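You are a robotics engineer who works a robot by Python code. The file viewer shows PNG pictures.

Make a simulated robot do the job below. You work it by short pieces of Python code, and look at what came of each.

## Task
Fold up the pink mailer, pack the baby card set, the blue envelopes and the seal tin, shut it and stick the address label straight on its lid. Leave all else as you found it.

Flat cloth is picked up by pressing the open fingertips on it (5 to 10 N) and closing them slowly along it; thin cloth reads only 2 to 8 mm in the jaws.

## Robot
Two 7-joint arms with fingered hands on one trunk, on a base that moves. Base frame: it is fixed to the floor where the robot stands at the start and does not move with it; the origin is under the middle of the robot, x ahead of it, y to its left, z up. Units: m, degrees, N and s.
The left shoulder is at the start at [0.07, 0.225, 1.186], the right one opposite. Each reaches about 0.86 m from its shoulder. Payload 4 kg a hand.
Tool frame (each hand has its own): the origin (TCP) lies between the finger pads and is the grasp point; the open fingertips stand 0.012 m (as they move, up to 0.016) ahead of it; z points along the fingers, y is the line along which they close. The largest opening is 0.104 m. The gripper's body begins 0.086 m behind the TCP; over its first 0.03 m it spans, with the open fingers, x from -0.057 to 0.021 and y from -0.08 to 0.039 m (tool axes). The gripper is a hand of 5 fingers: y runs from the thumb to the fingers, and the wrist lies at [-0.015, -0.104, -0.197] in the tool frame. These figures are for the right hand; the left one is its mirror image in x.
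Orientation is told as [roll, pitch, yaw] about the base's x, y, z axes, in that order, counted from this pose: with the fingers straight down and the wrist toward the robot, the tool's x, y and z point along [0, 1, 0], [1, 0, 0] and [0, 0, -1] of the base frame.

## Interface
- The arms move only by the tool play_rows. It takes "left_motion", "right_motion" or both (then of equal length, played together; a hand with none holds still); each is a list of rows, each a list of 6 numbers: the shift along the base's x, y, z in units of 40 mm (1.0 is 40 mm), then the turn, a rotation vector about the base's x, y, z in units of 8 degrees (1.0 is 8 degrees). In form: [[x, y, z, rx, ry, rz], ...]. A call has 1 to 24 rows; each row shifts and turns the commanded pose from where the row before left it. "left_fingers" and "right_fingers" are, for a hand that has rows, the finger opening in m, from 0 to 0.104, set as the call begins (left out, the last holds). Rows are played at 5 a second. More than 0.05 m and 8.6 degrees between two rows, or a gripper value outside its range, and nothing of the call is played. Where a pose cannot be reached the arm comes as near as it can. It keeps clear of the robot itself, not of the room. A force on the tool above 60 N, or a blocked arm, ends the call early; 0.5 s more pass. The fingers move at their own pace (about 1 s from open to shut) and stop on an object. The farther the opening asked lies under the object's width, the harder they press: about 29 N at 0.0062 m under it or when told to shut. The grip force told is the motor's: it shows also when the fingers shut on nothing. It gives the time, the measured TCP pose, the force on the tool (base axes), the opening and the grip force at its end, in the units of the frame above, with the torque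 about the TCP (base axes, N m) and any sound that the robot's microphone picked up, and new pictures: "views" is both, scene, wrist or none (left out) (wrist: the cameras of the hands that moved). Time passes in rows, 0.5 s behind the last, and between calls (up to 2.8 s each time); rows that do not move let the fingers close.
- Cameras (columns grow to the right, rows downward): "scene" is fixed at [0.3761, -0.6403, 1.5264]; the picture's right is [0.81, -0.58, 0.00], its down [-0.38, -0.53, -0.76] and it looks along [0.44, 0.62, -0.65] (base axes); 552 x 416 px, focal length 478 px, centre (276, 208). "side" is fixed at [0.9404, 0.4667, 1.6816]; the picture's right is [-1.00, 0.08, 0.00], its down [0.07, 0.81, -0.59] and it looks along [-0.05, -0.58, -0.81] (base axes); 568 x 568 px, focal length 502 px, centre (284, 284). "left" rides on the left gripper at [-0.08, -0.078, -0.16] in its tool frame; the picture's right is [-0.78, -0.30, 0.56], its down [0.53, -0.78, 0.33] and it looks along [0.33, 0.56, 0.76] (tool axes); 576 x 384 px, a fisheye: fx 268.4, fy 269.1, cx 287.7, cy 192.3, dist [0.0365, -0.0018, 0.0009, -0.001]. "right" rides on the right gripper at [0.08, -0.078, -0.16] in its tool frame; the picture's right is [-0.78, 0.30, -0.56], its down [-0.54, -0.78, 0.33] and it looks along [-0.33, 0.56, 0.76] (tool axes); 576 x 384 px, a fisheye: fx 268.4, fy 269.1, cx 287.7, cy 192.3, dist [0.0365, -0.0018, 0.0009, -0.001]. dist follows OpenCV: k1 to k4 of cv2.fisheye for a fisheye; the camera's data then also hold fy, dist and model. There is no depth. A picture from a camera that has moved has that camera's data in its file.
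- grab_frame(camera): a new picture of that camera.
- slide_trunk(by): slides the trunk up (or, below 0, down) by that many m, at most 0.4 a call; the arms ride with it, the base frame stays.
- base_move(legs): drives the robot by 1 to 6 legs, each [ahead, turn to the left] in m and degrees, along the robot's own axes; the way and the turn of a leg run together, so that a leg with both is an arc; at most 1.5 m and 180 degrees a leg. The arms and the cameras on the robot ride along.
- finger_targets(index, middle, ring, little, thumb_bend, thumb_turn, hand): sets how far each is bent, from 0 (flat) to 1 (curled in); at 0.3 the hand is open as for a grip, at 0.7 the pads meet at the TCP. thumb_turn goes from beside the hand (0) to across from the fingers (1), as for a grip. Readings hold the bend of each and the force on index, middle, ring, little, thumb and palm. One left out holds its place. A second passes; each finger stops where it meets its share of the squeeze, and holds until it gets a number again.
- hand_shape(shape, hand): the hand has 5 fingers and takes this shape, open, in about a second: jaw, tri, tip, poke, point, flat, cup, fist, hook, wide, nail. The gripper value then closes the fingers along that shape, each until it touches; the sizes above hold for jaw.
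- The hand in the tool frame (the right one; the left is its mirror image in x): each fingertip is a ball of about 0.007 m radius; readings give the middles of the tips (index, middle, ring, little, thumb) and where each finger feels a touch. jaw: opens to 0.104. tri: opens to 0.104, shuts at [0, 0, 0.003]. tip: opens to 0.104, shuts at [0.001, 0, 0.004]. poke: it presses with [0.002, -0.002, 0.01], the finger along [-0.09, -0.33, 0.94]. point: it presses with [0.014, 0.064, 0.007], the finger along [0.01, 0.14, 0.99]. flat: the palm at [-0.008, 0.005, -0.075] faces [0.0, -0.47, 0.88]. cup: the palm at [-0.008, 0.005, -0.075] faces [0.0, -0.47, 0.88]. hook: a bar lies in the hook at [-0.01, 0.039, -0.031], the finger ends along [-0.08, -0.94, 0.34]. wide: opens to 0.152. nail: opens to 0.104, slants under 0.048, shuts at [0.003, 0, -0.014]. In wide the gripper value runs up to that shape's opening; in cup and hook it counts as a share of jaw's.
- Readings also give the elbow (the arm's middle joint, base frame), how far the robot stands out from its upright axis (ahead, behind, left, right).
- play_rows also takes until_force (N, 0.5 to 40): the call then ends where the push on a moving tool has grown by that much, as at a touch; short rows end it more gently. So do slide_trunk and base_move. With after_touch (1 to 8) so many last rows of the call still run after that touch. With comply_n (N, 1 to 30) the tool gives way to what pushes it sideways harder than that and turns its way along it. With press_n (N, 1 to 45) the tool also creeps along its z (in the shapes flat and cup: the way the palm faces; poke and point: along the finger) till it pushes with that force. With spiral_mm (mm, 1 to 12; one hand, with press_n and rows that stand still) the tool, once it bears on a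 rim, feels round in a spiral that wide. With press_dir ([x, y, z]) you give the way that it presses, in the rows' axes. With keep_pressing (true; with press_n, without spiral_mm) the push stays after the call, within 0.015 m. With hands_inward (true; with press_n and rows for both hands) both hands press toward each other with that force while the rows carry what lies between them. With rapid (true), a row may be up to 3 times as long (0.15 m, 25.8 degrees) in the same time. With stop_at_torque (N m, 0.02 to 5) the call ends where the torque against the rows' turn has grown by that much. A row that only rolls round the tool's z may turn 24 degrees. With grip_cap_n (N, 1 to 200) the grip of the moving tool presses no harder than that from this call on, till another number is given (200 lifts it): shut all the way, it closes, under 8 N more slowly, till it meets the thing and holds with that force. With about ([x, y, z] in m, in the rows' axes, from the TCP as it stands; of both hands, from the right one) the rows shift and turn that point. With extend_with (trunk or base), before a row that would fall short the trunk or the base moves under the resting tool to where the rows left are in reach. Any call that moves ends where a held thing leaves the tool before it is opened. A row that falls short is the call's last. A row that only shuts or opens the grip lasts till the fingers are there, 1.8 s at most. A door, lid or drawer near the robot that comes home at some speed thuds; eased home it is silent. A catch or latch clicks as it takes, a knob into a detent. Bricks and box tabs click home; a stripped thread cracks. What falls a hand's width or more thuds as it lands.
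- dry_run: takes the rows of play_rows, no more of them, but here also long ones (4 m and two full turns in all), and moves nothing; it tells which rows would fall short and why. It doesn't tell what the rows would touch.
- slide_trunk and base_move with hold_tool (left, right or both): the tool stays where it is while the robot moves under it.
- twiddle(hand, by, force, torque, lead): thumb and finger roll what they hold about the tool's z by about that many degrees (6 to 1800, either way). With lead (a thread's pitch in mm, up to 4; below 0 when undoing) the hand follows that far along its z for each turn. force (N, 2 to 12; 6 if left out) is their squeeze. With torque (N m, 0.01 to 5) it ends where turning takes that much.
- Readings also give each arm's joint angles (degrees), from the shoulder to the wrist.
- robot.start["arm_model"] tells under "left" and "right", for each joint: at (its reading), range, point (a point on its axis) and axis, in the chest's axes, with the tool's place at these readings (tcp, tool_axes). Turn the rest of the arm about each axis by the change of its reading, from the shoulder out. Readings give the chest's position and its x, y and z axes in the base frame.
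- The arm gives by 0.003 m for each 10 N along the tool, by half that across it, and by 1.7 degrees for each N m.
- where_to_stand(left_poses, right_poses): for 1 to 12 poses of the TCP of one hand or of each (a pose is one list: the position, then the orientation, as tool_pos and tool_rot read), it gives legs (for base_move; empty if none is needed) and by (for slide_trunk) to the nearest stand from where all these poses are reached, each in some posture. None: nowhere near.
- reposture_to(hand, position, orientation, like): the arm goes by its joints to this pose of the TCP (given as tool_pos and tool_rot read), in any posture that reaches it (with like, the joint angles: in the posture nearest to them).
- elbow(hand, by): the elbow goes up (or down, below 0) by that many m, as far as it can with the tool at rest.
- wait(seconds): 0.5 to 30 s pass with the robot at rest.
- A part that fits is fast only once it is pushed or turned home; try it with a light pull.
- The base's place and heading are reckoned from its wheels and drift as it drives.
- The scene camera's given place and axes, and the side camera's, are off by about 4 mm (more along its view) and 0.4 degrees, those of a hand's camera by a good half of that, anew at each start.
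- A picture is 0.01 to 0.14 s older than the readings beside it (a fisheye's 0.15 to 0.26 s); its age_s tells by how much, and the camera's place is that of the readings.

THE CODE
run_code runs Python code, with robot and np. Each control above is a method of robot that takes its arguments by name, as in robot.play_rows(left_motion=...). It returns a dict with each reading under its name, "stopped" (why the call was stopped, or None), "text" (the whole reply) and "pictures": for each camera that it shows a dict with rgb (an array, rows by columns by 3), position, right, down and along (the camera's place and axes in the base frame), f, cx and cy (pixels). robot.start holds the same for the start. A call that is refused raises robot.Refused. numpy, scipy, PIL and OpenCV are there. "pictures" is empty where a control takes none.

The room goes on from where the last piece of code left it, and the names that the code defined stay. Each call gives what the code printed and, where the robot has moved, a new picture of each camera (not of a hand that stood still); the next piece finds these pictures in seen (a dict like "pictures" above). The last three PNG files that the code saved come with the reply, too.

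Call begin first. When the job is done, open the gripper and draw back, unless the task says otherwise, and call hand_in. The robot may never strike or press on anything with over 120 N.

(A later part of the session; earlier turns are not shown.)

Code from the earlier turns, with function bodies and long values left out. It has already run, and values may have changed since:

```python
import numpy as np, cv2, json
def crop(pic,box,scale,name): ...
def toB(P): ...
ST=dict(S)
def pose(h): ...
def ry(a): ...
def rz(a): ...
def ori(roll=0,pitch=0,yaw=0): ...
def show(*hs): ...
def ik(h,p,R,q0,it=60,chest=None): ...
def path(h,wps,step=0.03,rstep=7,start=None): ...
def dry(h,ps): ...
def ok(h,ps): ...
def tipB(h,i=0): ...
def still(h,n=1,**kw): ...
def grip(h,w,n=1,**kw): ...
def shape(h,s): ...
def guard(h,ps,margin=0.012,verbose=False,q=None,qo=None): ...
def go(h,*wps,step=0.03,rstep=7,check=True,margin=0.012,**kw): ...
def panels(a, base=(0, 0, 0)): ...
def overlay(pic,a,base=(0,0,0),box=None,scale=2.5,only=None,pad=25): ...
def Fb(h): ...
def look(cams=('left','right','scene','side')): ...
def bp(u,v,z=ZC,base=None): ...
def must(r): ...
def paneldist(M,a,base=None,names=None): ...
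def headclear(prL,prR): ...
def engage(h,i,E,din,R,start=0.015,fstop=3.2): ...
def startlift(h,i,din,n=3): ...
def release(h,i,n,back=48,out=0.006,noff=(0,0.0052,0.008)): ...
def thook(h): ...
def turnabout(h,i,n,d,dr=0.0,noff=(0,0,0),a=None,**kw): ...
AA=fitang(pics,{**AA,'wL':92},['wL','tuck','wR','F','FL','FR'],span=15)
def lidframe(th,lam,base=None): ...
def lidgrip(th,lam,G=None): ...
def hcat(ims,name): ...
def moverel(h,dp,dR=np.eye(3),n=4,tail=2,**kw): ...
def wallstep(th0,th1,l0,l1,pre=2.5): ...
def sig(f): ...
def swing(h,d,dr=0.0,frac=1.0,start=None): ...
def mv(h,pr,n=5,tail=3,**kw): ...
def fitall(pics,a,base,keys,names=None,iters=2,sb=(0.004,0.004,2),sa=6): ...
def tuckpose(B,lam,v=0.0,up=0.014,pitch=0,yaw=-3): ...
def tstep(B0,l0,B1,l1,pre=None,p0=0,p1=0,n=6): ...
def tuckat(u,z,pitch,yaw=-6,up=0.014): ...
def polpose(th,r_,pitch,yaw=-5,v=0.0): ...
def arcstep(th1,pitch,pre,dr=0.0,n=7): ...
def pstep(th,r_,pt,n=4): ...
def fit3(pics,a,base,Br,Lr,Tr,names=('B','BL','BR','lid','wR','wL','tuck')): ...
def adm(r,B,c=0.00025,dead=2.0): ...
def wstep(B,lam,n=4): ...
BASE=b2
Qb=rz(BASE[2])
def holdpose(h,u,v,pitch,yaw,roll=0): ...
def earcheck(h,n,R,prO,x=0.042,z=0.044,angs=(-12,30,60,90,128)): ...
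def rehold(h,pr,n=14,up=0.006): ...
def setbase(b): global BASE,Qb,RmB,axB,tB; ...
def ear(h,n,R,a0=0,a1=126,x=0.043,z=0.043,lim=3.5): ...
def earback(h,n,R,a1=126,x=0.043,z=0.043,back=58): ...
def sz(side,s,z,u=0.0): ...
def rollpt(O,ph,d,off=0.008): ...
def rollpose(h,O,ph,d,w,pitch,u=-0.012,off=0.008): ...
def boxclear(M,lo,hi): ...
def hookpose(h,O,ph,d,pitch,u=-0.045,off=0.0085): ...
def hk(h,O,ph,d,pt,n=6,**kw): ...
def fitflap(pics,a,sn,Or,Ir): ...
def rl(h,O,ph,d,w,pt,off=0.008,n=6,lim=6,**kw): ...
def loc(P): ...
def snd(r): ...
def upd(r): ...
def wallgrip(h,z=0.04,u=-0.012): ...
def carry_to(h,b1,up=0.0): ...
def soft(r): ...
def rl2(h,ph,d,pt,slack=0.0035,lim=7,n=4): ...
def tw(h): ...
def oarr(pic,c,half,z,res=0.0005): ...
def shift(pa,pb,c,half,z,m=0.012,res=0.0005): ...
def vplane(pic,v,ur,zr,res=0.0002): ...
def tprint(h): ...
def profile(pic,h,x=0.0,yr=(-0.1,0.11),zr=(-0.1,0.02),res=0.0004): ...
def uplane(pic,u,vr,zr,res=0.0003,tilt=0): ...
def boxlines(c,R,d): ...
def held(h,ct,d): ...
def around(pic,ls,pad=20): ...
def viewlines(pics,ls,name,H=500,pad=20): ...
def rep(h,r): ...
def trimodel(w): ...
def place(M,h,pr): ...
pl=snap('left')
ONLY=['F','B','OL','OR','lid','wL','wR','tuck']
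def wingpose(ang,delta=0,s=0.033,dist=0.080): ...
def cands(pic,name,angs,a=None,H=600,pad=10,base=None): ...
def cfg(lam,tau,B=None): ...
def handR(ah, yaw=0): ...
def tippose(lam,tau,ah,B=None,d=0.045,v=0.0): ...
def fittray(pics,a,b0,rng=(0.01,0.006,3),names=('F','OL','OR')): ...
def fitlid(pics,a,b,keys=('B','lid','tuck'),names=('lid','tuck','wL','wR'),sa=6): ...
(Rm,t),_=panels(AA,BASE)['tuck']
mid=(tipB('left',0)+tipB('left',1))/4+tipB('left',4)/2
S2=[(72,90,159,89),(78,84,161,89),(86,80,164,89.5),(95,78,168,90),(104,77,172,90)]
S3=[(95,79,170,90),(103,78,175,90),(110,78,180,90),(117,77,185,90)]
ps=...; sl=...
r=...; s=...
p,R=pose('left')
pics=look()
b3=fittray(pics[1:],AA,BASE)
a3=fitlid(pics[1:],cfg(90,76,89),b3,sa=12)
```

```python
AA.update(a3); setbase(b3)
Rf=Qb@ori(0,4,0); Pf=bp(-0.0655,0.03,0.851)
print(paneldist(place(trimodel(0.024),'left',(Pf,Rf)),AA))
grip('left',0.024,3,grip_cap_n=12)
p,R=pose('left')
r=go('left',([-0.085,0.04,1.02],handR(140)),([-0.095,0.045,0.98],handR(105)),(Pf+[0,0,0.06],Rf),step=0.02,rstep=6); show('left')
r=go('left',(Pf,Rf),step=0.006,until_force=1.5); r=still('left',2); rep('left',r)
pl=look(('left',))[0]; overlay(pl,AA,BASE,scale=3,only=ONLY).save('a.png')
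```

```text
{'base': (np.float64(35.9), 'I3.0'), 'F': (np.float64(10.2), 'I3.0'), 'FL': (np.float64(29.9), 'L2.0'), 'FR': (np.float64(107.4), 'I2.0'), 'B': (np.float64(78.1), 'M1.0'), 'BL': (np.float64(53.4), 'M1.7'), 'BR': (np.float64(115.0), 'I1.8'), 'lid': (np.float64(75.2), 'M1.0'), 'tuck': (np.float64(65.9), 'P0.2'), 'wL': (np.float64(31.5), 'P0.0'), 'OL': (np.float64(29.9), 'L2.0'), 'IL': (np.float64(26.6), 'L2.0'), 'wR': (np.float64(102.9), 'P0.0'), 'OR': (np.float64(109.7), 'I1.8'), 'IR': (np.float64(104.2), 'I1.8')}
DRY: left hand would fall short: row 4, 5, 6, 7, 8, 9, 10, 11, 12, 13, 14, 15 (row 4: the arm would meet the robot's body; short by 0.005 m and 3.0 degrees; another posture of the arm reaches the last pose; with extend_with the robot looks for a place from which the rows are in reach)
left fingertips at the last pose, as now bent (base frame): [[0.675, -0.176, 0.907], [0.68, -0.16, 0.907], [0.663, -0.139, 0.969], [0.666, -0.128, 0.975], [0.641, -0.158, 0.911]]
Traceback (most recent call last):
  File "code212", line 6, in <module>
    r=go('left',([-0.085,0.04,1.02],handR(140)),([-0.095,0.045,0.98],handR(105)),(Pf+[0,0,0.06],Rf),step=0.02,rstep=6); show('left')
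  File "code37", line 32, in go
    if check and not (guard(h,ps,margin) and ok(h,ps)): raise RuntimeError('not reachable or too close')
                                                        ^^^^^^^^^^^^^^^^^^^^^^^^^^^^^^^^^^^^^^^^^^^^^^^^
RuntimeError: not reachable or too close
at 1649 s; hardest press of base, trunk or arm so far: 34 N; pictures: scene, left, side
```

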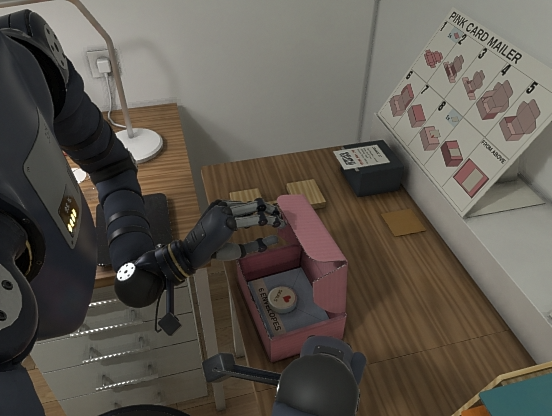

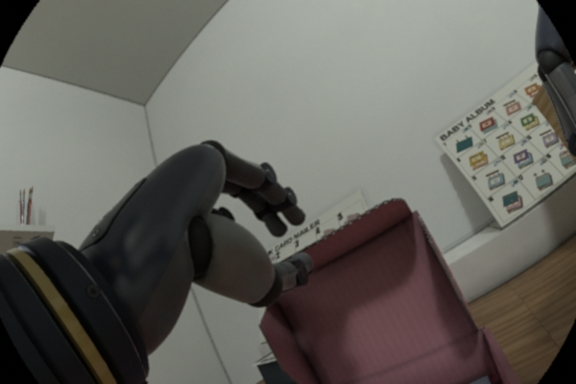

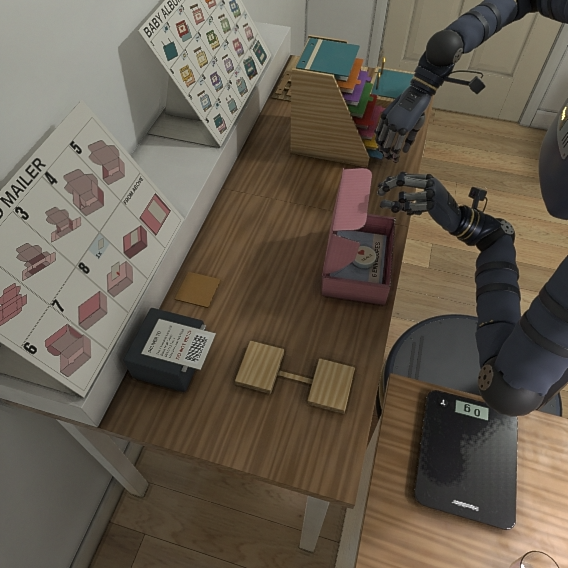

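```python
for lean in (0,10,20):
    Rw=Qb@ry(-lean)@ori(0,0,-90)
    if Rw[0,2]<-0.01: Rw=Qb@ry(lean)@ori(0,0,-90)
    Pw=bp(-0.04,0.0927,0.849); q,e,k=ik('left',Pw,Rw,[49,72,-84,88,123,-53,-98],300)
    print(lean,np.round(q),e,{n:x for n,x in paneldist(place(trimodel(0.026),'left',(Pw,Rw)),AA).items() if x[0]<25})
    wps=[([-0.05,0.08,1.03],handR(155)),([-0.03,0.19,1.02],rz(-35)@handR(125)),([-0.05,0.2,0.98],rz(-70)@handR(100)),(Pw+[0,0.0,0.06]-Rw[:,2]*0.0,Rw),(Pw,Rw)]
    ps=path('left',wps,0.02,6); print(guard('left',ps,verbose=True),dry('left',ps)[:200])
    print(min((min(v[0] for v in paneldist(place(trimodel(0.026),'left',pr),AA).values()),i) for i,pr in enumerate(ps[:-5])))
```

```text
0 [ 57.  61. -93. 118.  82. -38. -36.] 7.676911220739818e-05 {'F': (np.float64(9.7), 'I1.8'), 'FL': (np.float64(11.0), 'T3.0'), 'wL': (np.float64(-7.2), 'P0.2'), 'OL': (np.float64(8.7), 'T3.0'), 'IL': (np.float64(8.8), 'M3.0')}
clearance 0.079 ('upper', 'lampneck', 10) of 31 err 0.0971 q [-65 139  25 119 -25   1  91] elb [-0.13  0.39  1.35]
True left hand would fall short: row 6, 7, 8, 9, 10, 11, 12, 13, 14, 15, 16, 17, 18, 19 (row 6: joint 4 at its end (1 is at the shoulder); short by 0.028 m and 12.0 degrees; another posture of the arm reac
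(np.float64(5.3), 25)
10 [ 52.  64. -91. 124.  62. -33. -27.] 1.854508223196594e-06 {'F': (np.float64(6.6), 'I1.7'), 'FL': (np.float64(11.0), 'T3.0'), 'wL': (np.float64(8.9), 'P0.2'), 'OL': (np.float64(8.7), 'T3.0'), 'IL': (np.float64(8.8), 'I3.0')}
clearance 0.079 ('upper', 'lampneck', 10) of 31 err 0.0708 q [-65 146  14 124 -51 -19 115] elb [-0.11  0.36  1.36]
True left hand would fall short: row 6, 7, 8, 9, 10, 11, 12, 13, 14, 15, 16, 17, 18, 19 (row 6: joint 4 at its end (1 is at the shoulder); short by 0.028 m and 12.0 degrees; another posture of the arm reac
(np.float64(10.0), 25)
20 [ 42.  65. -85. 128.  40. -32. -17.] 8.738036397829535e-07 {'F': (np.float64(2.8), 'I1.5'), 'FL': (np.float64(11.0), 'T3.0'), 'wL': (np.float64(20.2), 'L1.3'), 'OL': (np.float64(8.7), 'T3.0'), 'IL': (np.float64(8.8), 'M3.0')}
clearance 0.079 ('upper', 'lampneck', 10) of 31 err 0.0908 q [-65 146  13 129 -41 -34  97] elb [-0.11  0.36  1.36]
True left hand would fall short: row 6, 7, 8, 9, 10, 11, 12, 13, 14, 15, 16, 17, 18, 19 (row 6: joint 4 at its end (1 is at the shoulder); short by 0.028 m and 12.0 degrees; another posture of the arm reac
(np.float64(15.3), 25)
at 1649 s; hardest press of base, trunk or arm so far: 34 N; pictures: scene, side
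```

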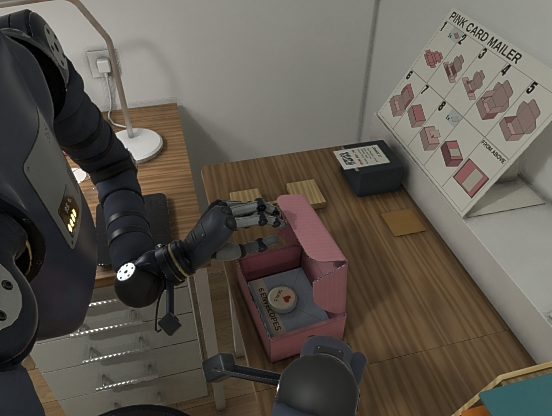

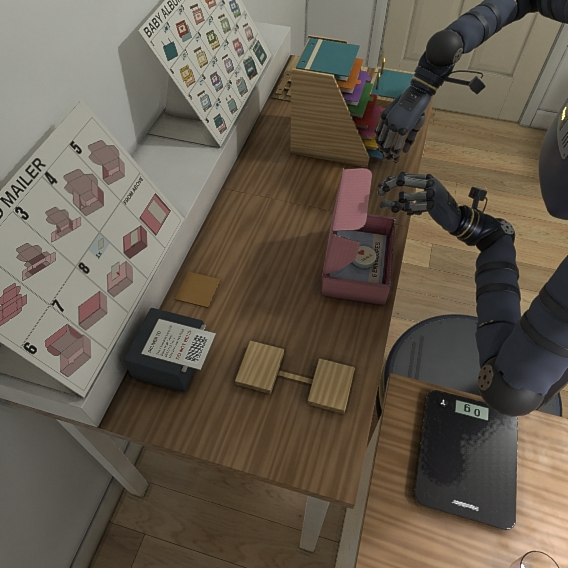

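```python
Rw=Qb@ry(-12)@ori(0,0,-90)
if Rw[0,2]<-0.01: Rw=Qb@ry(12)@ori(0,0,-90)
Pw=bp(-0.039,0.0927,0.849)
wps=[([-0.055,0.09,0.985],handR(166)),([-0.05,0.165,0.97],handR(166)),([0.04,0.2,0.97],handR(150)),([0.10,0.22,0.98],handR(100)),([0.06,0.22,0.97],ori(0,0,-60)),([-0.04,0.2,0.94],Rw)]
ps=path('left',wps,0.025,7); print(len(ps),guard('left',ps,verbose=True),dry('left',ps)[:200])
print(min((min(v[0] for v in paneldist(place(trimodel(0.026),'left',pr),AA).values()),i) for i,pr in enumerate(ps)))
wp2=[(Pw+[-0.008,0.06,0.05],Rw),(Pw+[-0.006,0.0,0.032],Rw),(Pw,Rw)]
ps2=path('left',wp2,0.008,7,start=ps[-1]); print([min(v[0] for v in paneldist(place(trimodel(0.026),'left',pr),AA).values()) for pr in ps2])
```

```text
clearance 0.084 ('upper', 'lampneck', 35) of 36 err 0.0002 q [ 51  80 -72 124  95 -43 -56] elb [-0.3   0.5   1.21]
36 True every row is in reach
left fingertips at the last pose, as now bent (base frame): [[0.755, -0.051, 0.935], [0.771, -0.056, 0.938], [0.781, -0.032, 1.001], [0.79, -0.034, 1.009], [0.773, -0.017, 0.938]
(np.float64(10.1), 3)
[np.float64(48.5), np.float64(45.5), np.float64(42.8), np.float64(40.8), np.float64(39.5), np.float64(38.9), np.float64(39.2), np.float64(40.1), np.float64(41.4), np.float64(38.8), np.float64(31.5), np.float64(24.6), np.float64(18.1), np.float64(12.5), np.float64(8.8), np.float64(6.6), np.float64(7.3), np.float64(10.5), np.float64(8.8), np.float64(8.4), np.float64(7.4), np.float64(7.0), np.float64(6.9)]
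at 1649 s; hardest press of base, trunk or arm so far: 34 N; pictures: scene, side
```

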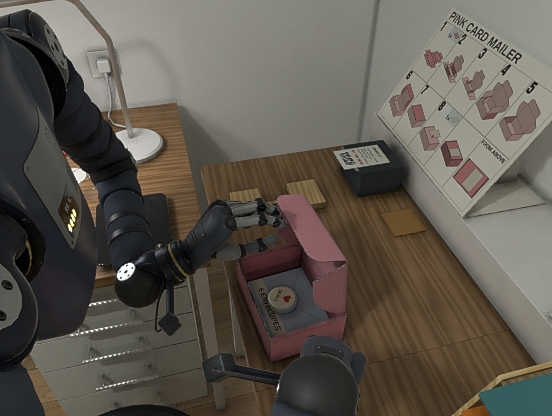

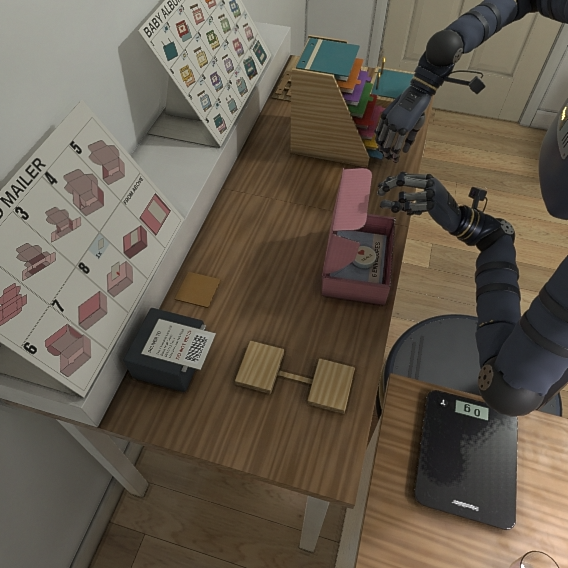

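```python
def elb(h): return np.round(toB(np.array(ST[h+'_elbow'])),3)
wps[-2]=([0.06,0.19,0.96],ori(0,0,-60)); wps[-1]=([-0.045,0.155,0.905],Rw)
ps=path('left',wps,0.025,7); print(min((min(v[0] for v in paneldist(place(trimodel(0.026),'left',pr),AA).values()),i) for i,pr in enumerate(ps)))
for w in wps:
    r=must(go('left',w,step=0.025,margin=0.02)); print(elb('left'),np.round(ST['left_joint angles']))
r=must(go('left',wp2[1],step=0.01)); r=go('left',wp2[2],step=0.005,until_force=1.5,margin=0.0); r=still('left',2); rep('left',r)
pl=look(('left',))[0]; overlay(pl,AA,BASE,scale=3,only=ONLY).save('a.png')
```

```text
(np.float64(7.5), 34)
[-0.319  0.381  1.003] [ 10.  42. -83. 121. -98. -92. 100.]
[-0.328  0.432  1.05 ] [ 10.  54. -83. 120. -97. -94. 113.]
[-0.302  0.454  1.096] [ 20.  62. -76. 125. -68. -77. 112.]
[-0.234  0.462  1.163] [ 50.  63. -64. 122.  27. -69.  69.]
[-0.232  0.469  1.185] [ 58.  66. -69. 107.  92. -51. -28.]
[-0.272  0.486  1.186] [ 50.  73. -77. 125.  80. -39. -43.]
[-0.0714  0.1043  0.8482] F [ 0.2 -0.3 -0.1] M [ 0.   -0.01 -0.02] [0.0, 0.0, 0.0, 0.0, 0.0, 0.0]
at 1664 s; hardest press of base, trunk or arm so far: 34 N; pictures: scene, left, side, a.png
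```

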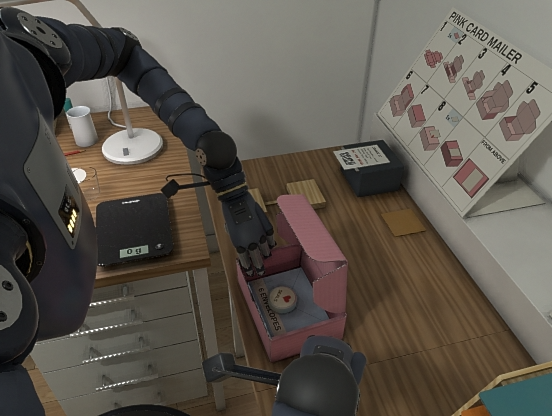

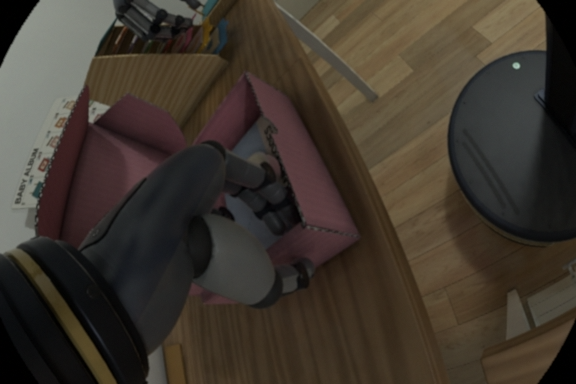

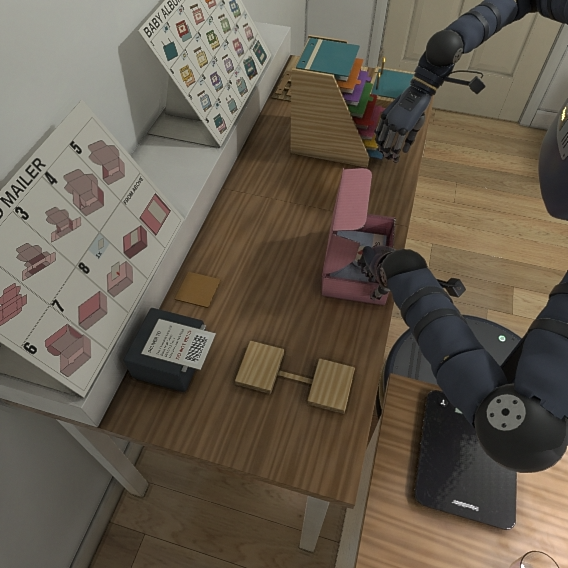

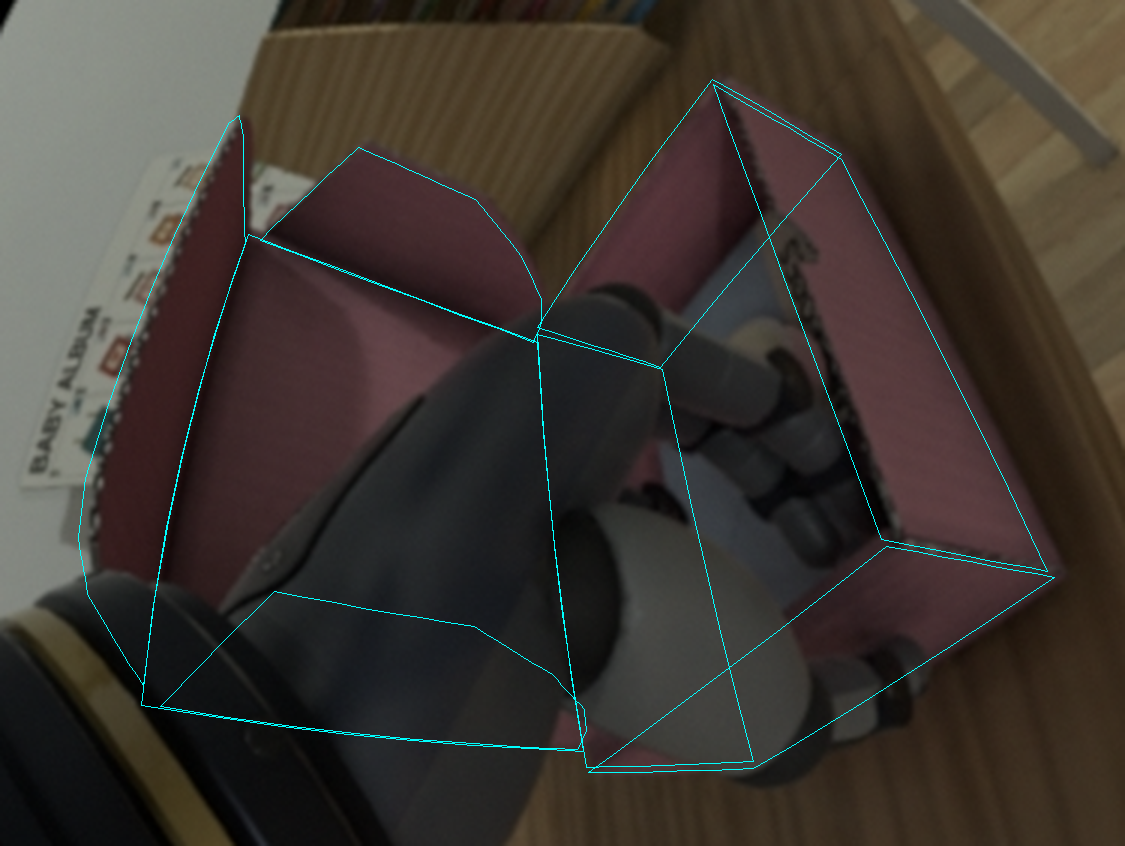

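```python
r=grip('left',0.0,8,grip_cap_n=12); rep('left',r); tprint('left')
B1=(0.05,0.01,0.0); r=soft(carry_to('left',B1)); r=still('left',3); rep('left',r)
grip('left',0.026,4); p,R=pose('left'); r=go('left',(p+[-0.006,0,0.035],None),(p+[-0.02,0.07,0.07],None),step=0.01)
pics=look(); b3=fittray(pics[1:],AA,B1,rng=(0.008,0.008,6)); a3=fitlid(pics[1:],AA,b3,sa=6)
hcat([overlay(p,a3,b3,scale=3.5,only=ONLY) for p in pics[1:]],'b.png')
```

```text
>> heard: click, click
SOUND heard click, click
[-0.0715  0.1042  0.8482] F [-0.3 -0.1  0.1] M [-0.02 -0.01 -0.07] [3.5, 7.2, 0.0, 0.0, 10.6, 0.0]
ff [3.5, 7.2, 0.0, 0.0, 10.6, 0.0] w 0.0017 tips [[-0.0774, 0.1001, 0.8442], [-0.0625, 0.1023, 0.846], [-0.0605, 0.1116, 0.9161], [-0.0718, 0.1167, 0.8443]]
touch [[-0.0789, 0.105, 0.8433], [-0.0622, 0.1056, 0.8456], None, [-0.0716, 0.112, 0.8453]]
[0.0107 0.102  0.8491] F [-0.4 -0.4  0. ] M [-0.02  0.01 -0.01] [2.0, 9.7, 0.0, 0.0, 11.4, 0.1]
tray [0.0511 0.0132 2.0467] 454.38
B 87.6 lam 90.6 tuck 71.0 570.376
at 1677 s; hardest press of base, trunk or arm so far: 34 N; pictures: scene, left, side, b.png
```

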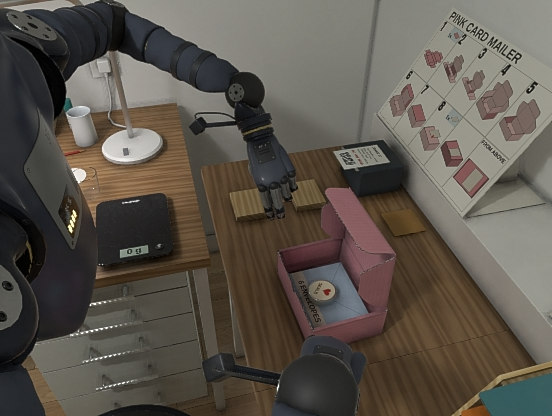

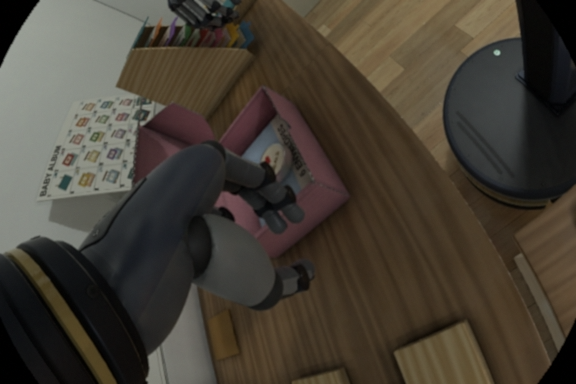

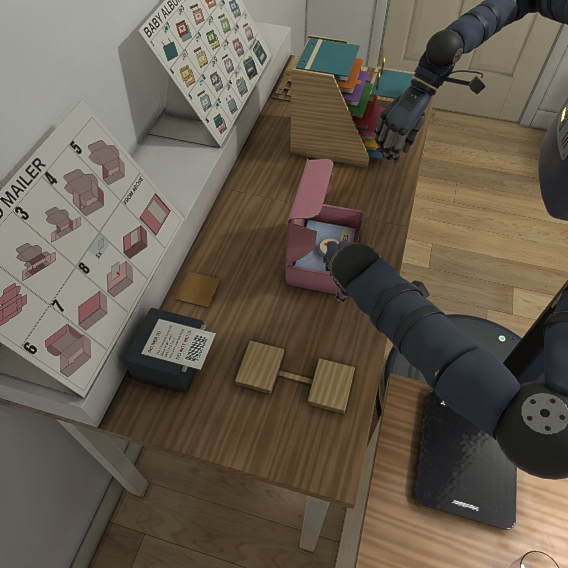

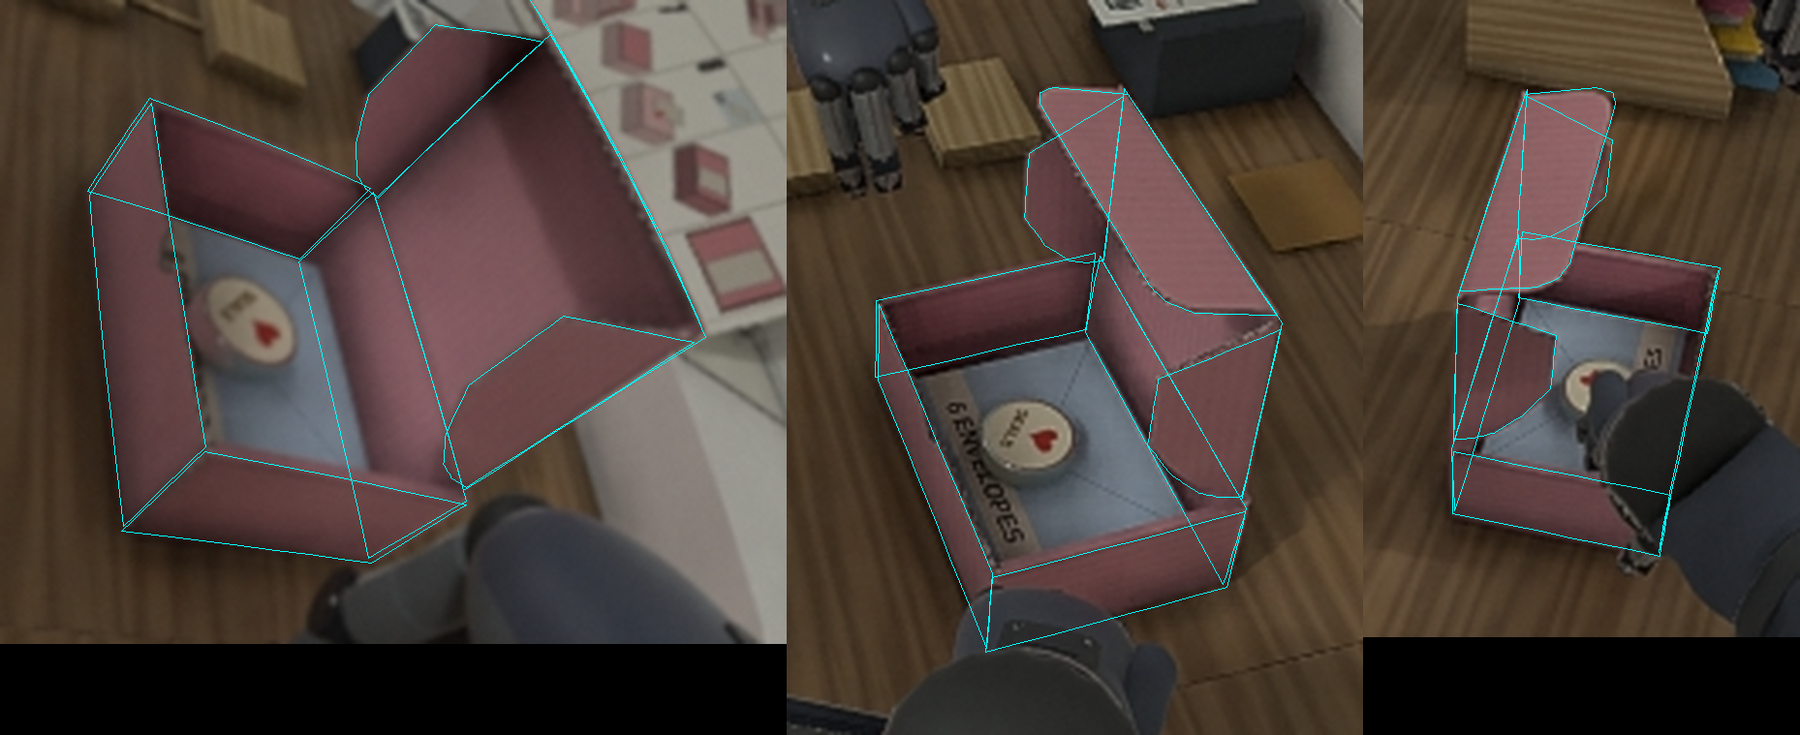

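```python
AA.update(a3); setbase(b3)
print(ST['left_joint angles'])
go('left',([-0.02,0.17,0.99],ori(0,0,-60)),([0.03,0.17,1.06],ori(0,0,0)),step=0.02)
pics=look()
def gam(pic,g=0.6):
    o=dict(pic); o['rgb']=(255*(pic['rgb']/255.)**g).astype(np.uint8); return o
hcat([overlay(gam(p),AA,BASE,scale=5,only=['IL','IR']) for p in (pics[0],pics[2])],'a.png')
crop(gam(pics[0]),(330,120,560,340),5,'b.png'); crop(gam(pics[2]),(265,230,400,350),7,'c.png')
```

```text
[53.7, 70.7, -74.8, 116.5, 95.4, -46.1, -60.1]
at 1680 s; hardest press of base, trunk or arm so far: 34 N; pictures: scene, left, side, a.png, b.png, c.png
```

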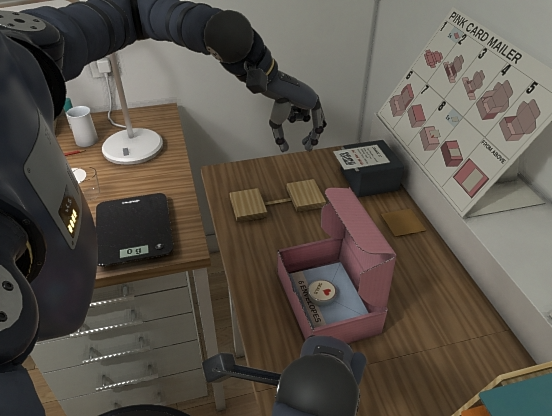

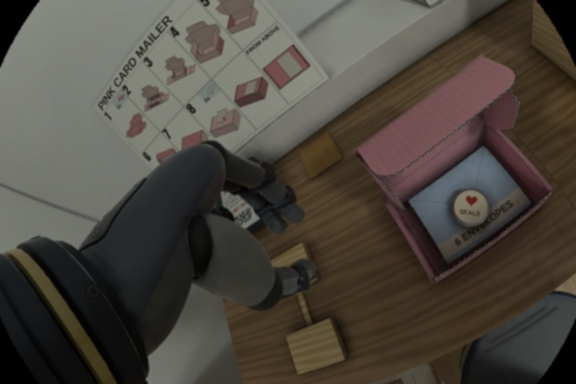

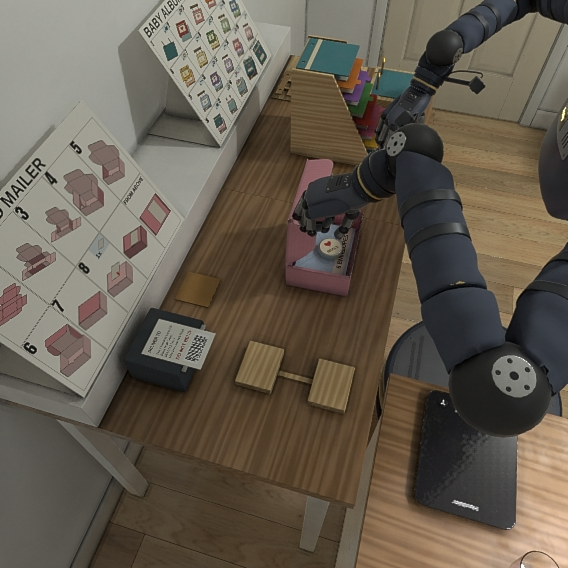

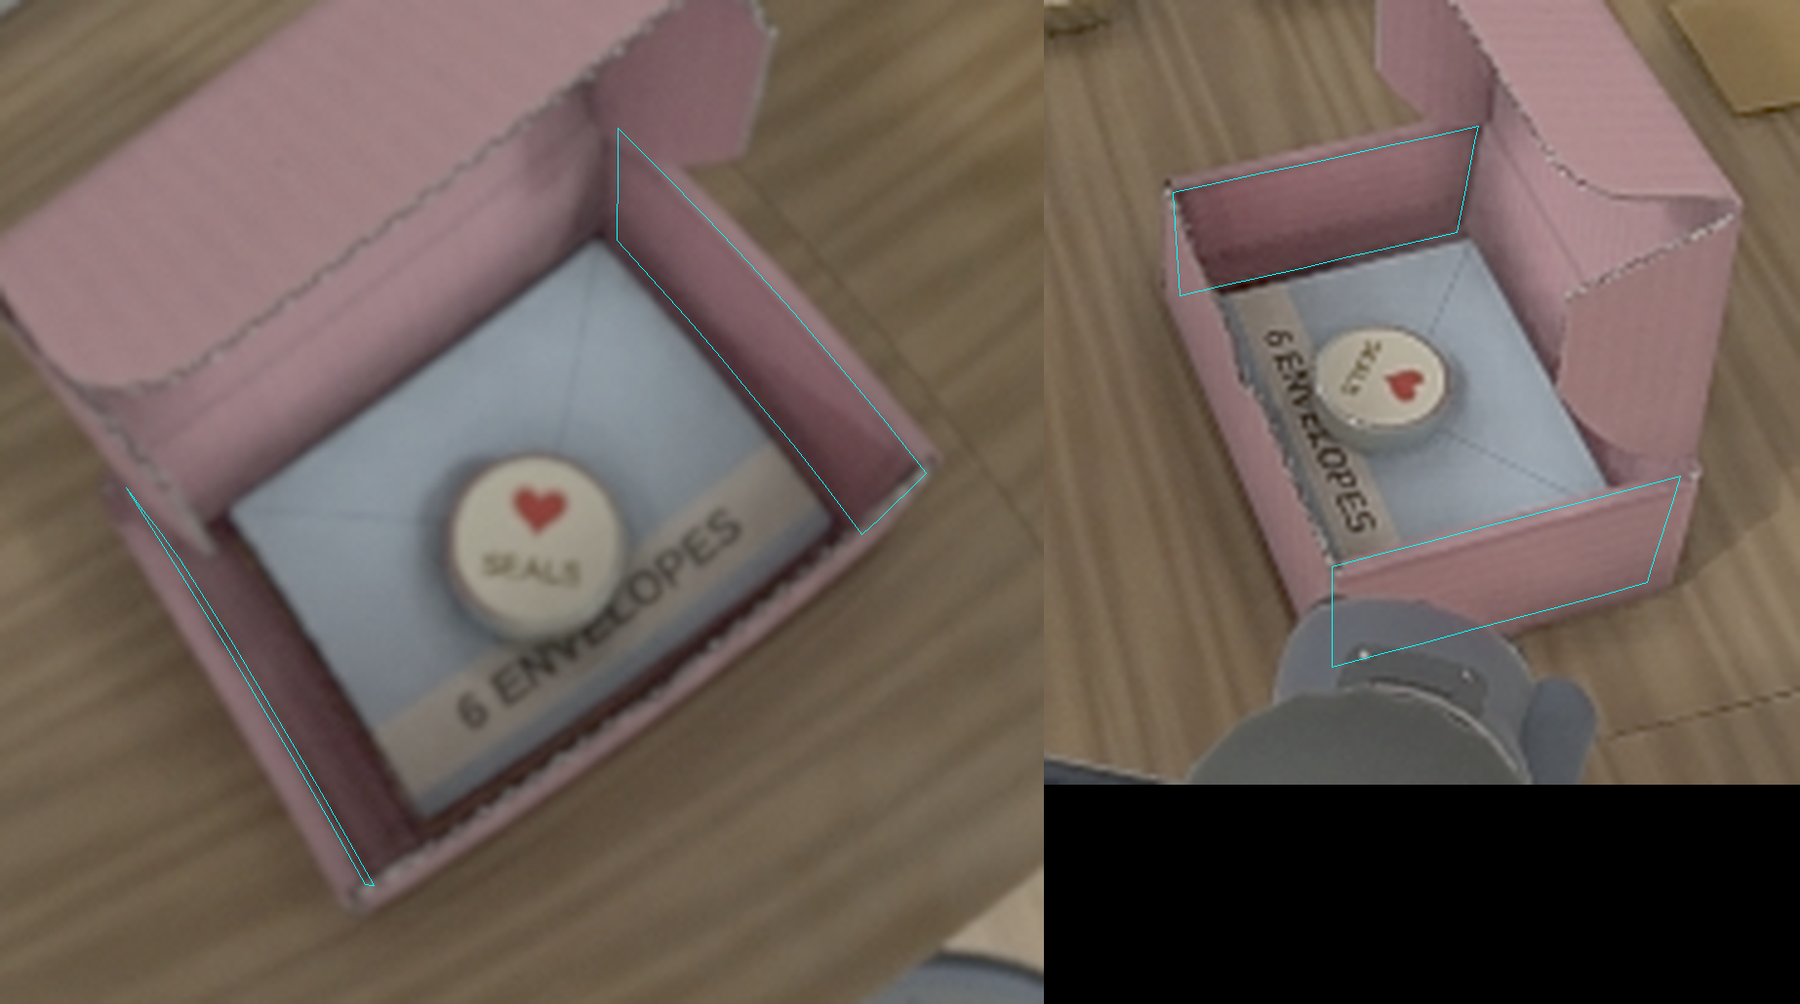

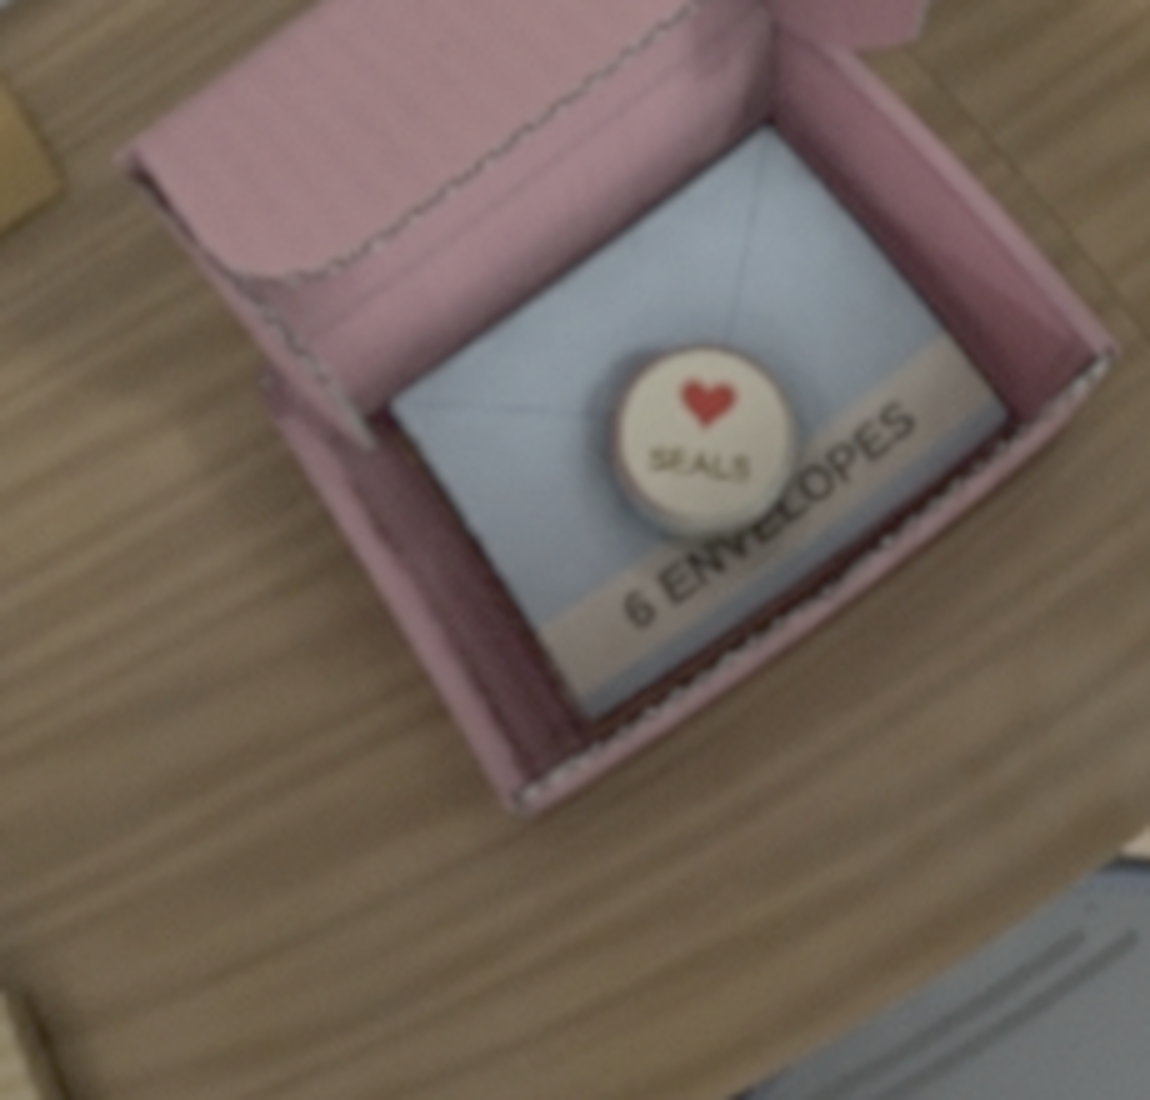

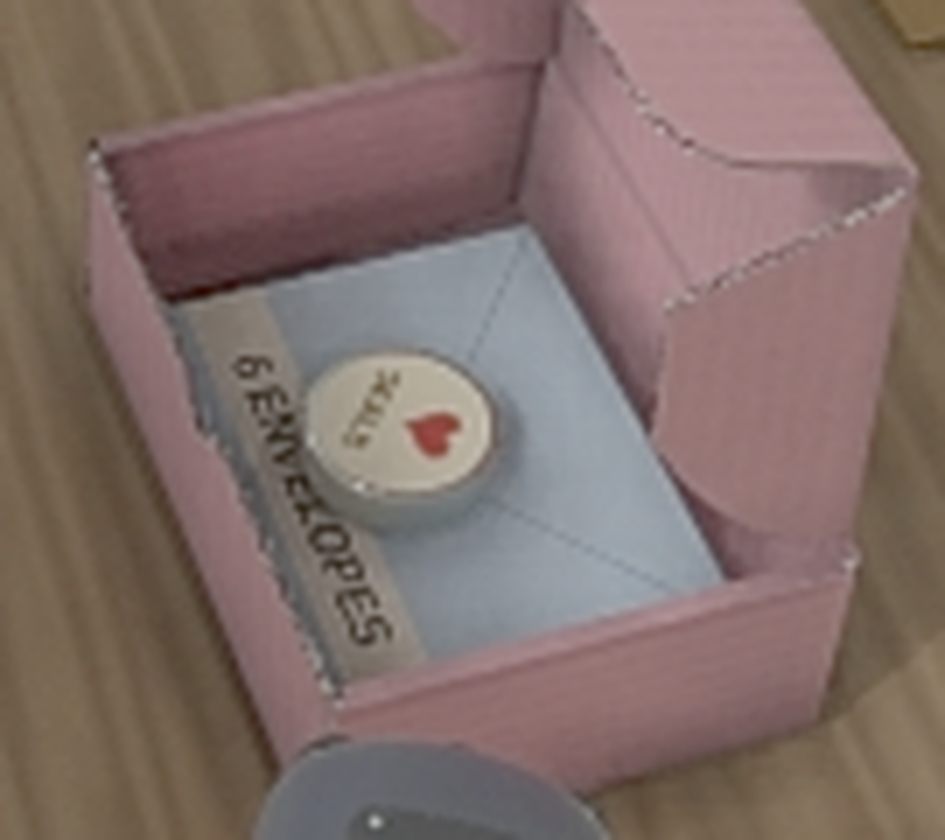

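```python
shape('right','tri'); grip('right',0.026,4,grip_cap_n=12)
Rr_=Qb@ry(-12)@ori(0,0,90)
if Rr_[0,2]<-0.01: Rr_=Qb@ry(12)@ori(0,0,90)
Pr_=bp(-0.039,-0.0927,0.847)
wr=[(Pr_+[-0.015,-0.06,0.06],Rr_),(Pr_+[-0.006,0.0,0.034],Rr_),(Pr_,Rr_)]
ps=path('right',wr,0.01,7); print([min(v[0] for v in paneldist(place(trimodel(0.026),'right',pr),AA).values()) for pr in ps][-14:])
r=must(go('right',wr[0],step=0.02)); r=must(go('right',wr[1],step=0.01)); r=go('right',wr[2],step=0.005,until_force=1.5,margin=0.0); r=still('right',2); rep('right',r)
for k in range(2):
    print('pinch',k); r=grip('right',0.0,8,grip_cap_n=12); rep('right',r); print(tw('right')); r=grip('right',0.026,6)
```

```text
[np.float64(56.8), np.float64(49.9), np.float64(43.2), np.float64(34.7), np.float64(26.6), np.float64(19.2), np.float64(13.3), np.float64(9.5), np.float64(8.4), np.float64(10.5), np.float64(8.7), np.float64(7.8), np.float64(6.7), np.float64(6.4)]
[ 0.0166 -0.0817  0.8493] F [ 0.4 -0.   0. ] M [ 0.   -0.01  0.01] [0.0, 0.0, 0.0, 0.0, 0.0, 0.0]
pinch 0
[ 0.0166 -0.0816  0.8494] F [0.  0.3 0.3] M [0.04 0.01 0.  ] [6.7, 4.8, 0.0, 0.0, 11.3, 0.0]
6.5
pinch 1
[ 0.0166 -0.0814  0.8494] F [-0.   0.8  0.7] M [ 0.    0.04 -0.04] [8.5, 4.0, 0.0, 0.0, 11.5, 0.1]
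6.6
at 1700 s; hardest press of base, trunk or arm so far: 34 N; pictures: scene, right, side
```

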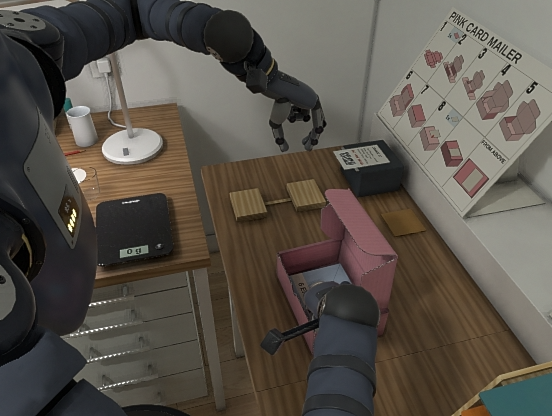

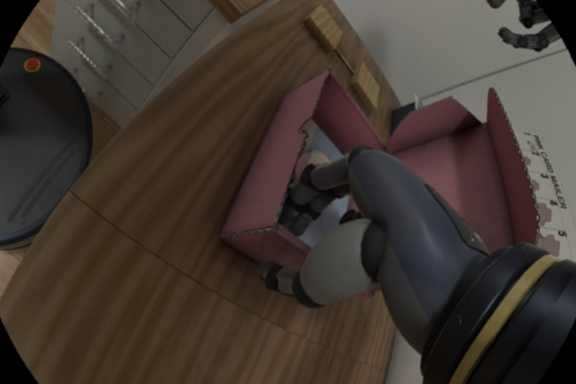

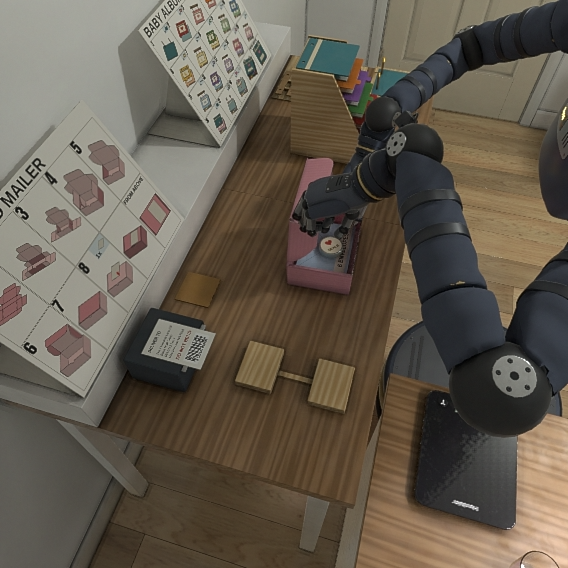

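```python
p,R=pose('right'); go('right',(p+[-0.006,0,0.035],None),(p+[-0.02,-0.07,0.065],None),([-0.03,-0.19,0.93],ori(0,0,70)),step=0.012)
pics=look(); b3=fittray(pics[1:],AA,BASE,rng=(0.006,0.006,3)); setbase(b3)
Rw=Qb@ry(-12)@ori(0,0,-90)
if Rw[0,2]<-0.01: Rw=Qb@ry(12)@ori(0,0,-90)
Pw=bp(-0.039,0.0927,0.846)
r=must(go('left',([-0.01,0.18,1.0],ori(0,0,-55)),(Pw+[-0.015,0.06,0.065],Rw),step=0.02)); r=must(go('left',(Pw+[-0.006,0,0.036],Rw),step=0.01)); r=go('left',(Pw,Rw),step=0.005,until_force=1.5,margin=0.0); r=still('left',2); rep('left',r)
for k in range(2):
    print('pinch',k); r=grip('left',0.0,8,grip_cap_n=16); rep('left',r); print(tw('left')); r=grip('left',0.026,6)
```

```text
tray [0.0503 0.0104 2.8344] 459.73
[0.0071 0.1014 0.8463] F [ 0.2 -0.1 -0.4] M [-0.03 -0.01  0.03] [0.1, 0.1, 0.0, 0.0, 0.0, 0.0]
pinch 0
[0.0071 0.1016 0.8462] F [-0.1 -0.1  0.1] M [ 0.   -0.03  0.04] [8.0, 6.0, 0.0, 0.0, 14.0, 0.1]
7.4
pinch 1
[0.0067 0.1017 0.8461] F [0.3 0.  0. ] M [-0.02  0.01  0.  ] [9.0, 6.9, 0.0, 0.0, 16.1, 0.1]
7.2
at 1722 s; hardest press of base, trunk or arm so far: 34 N; pictures: scene, right, left, side
```

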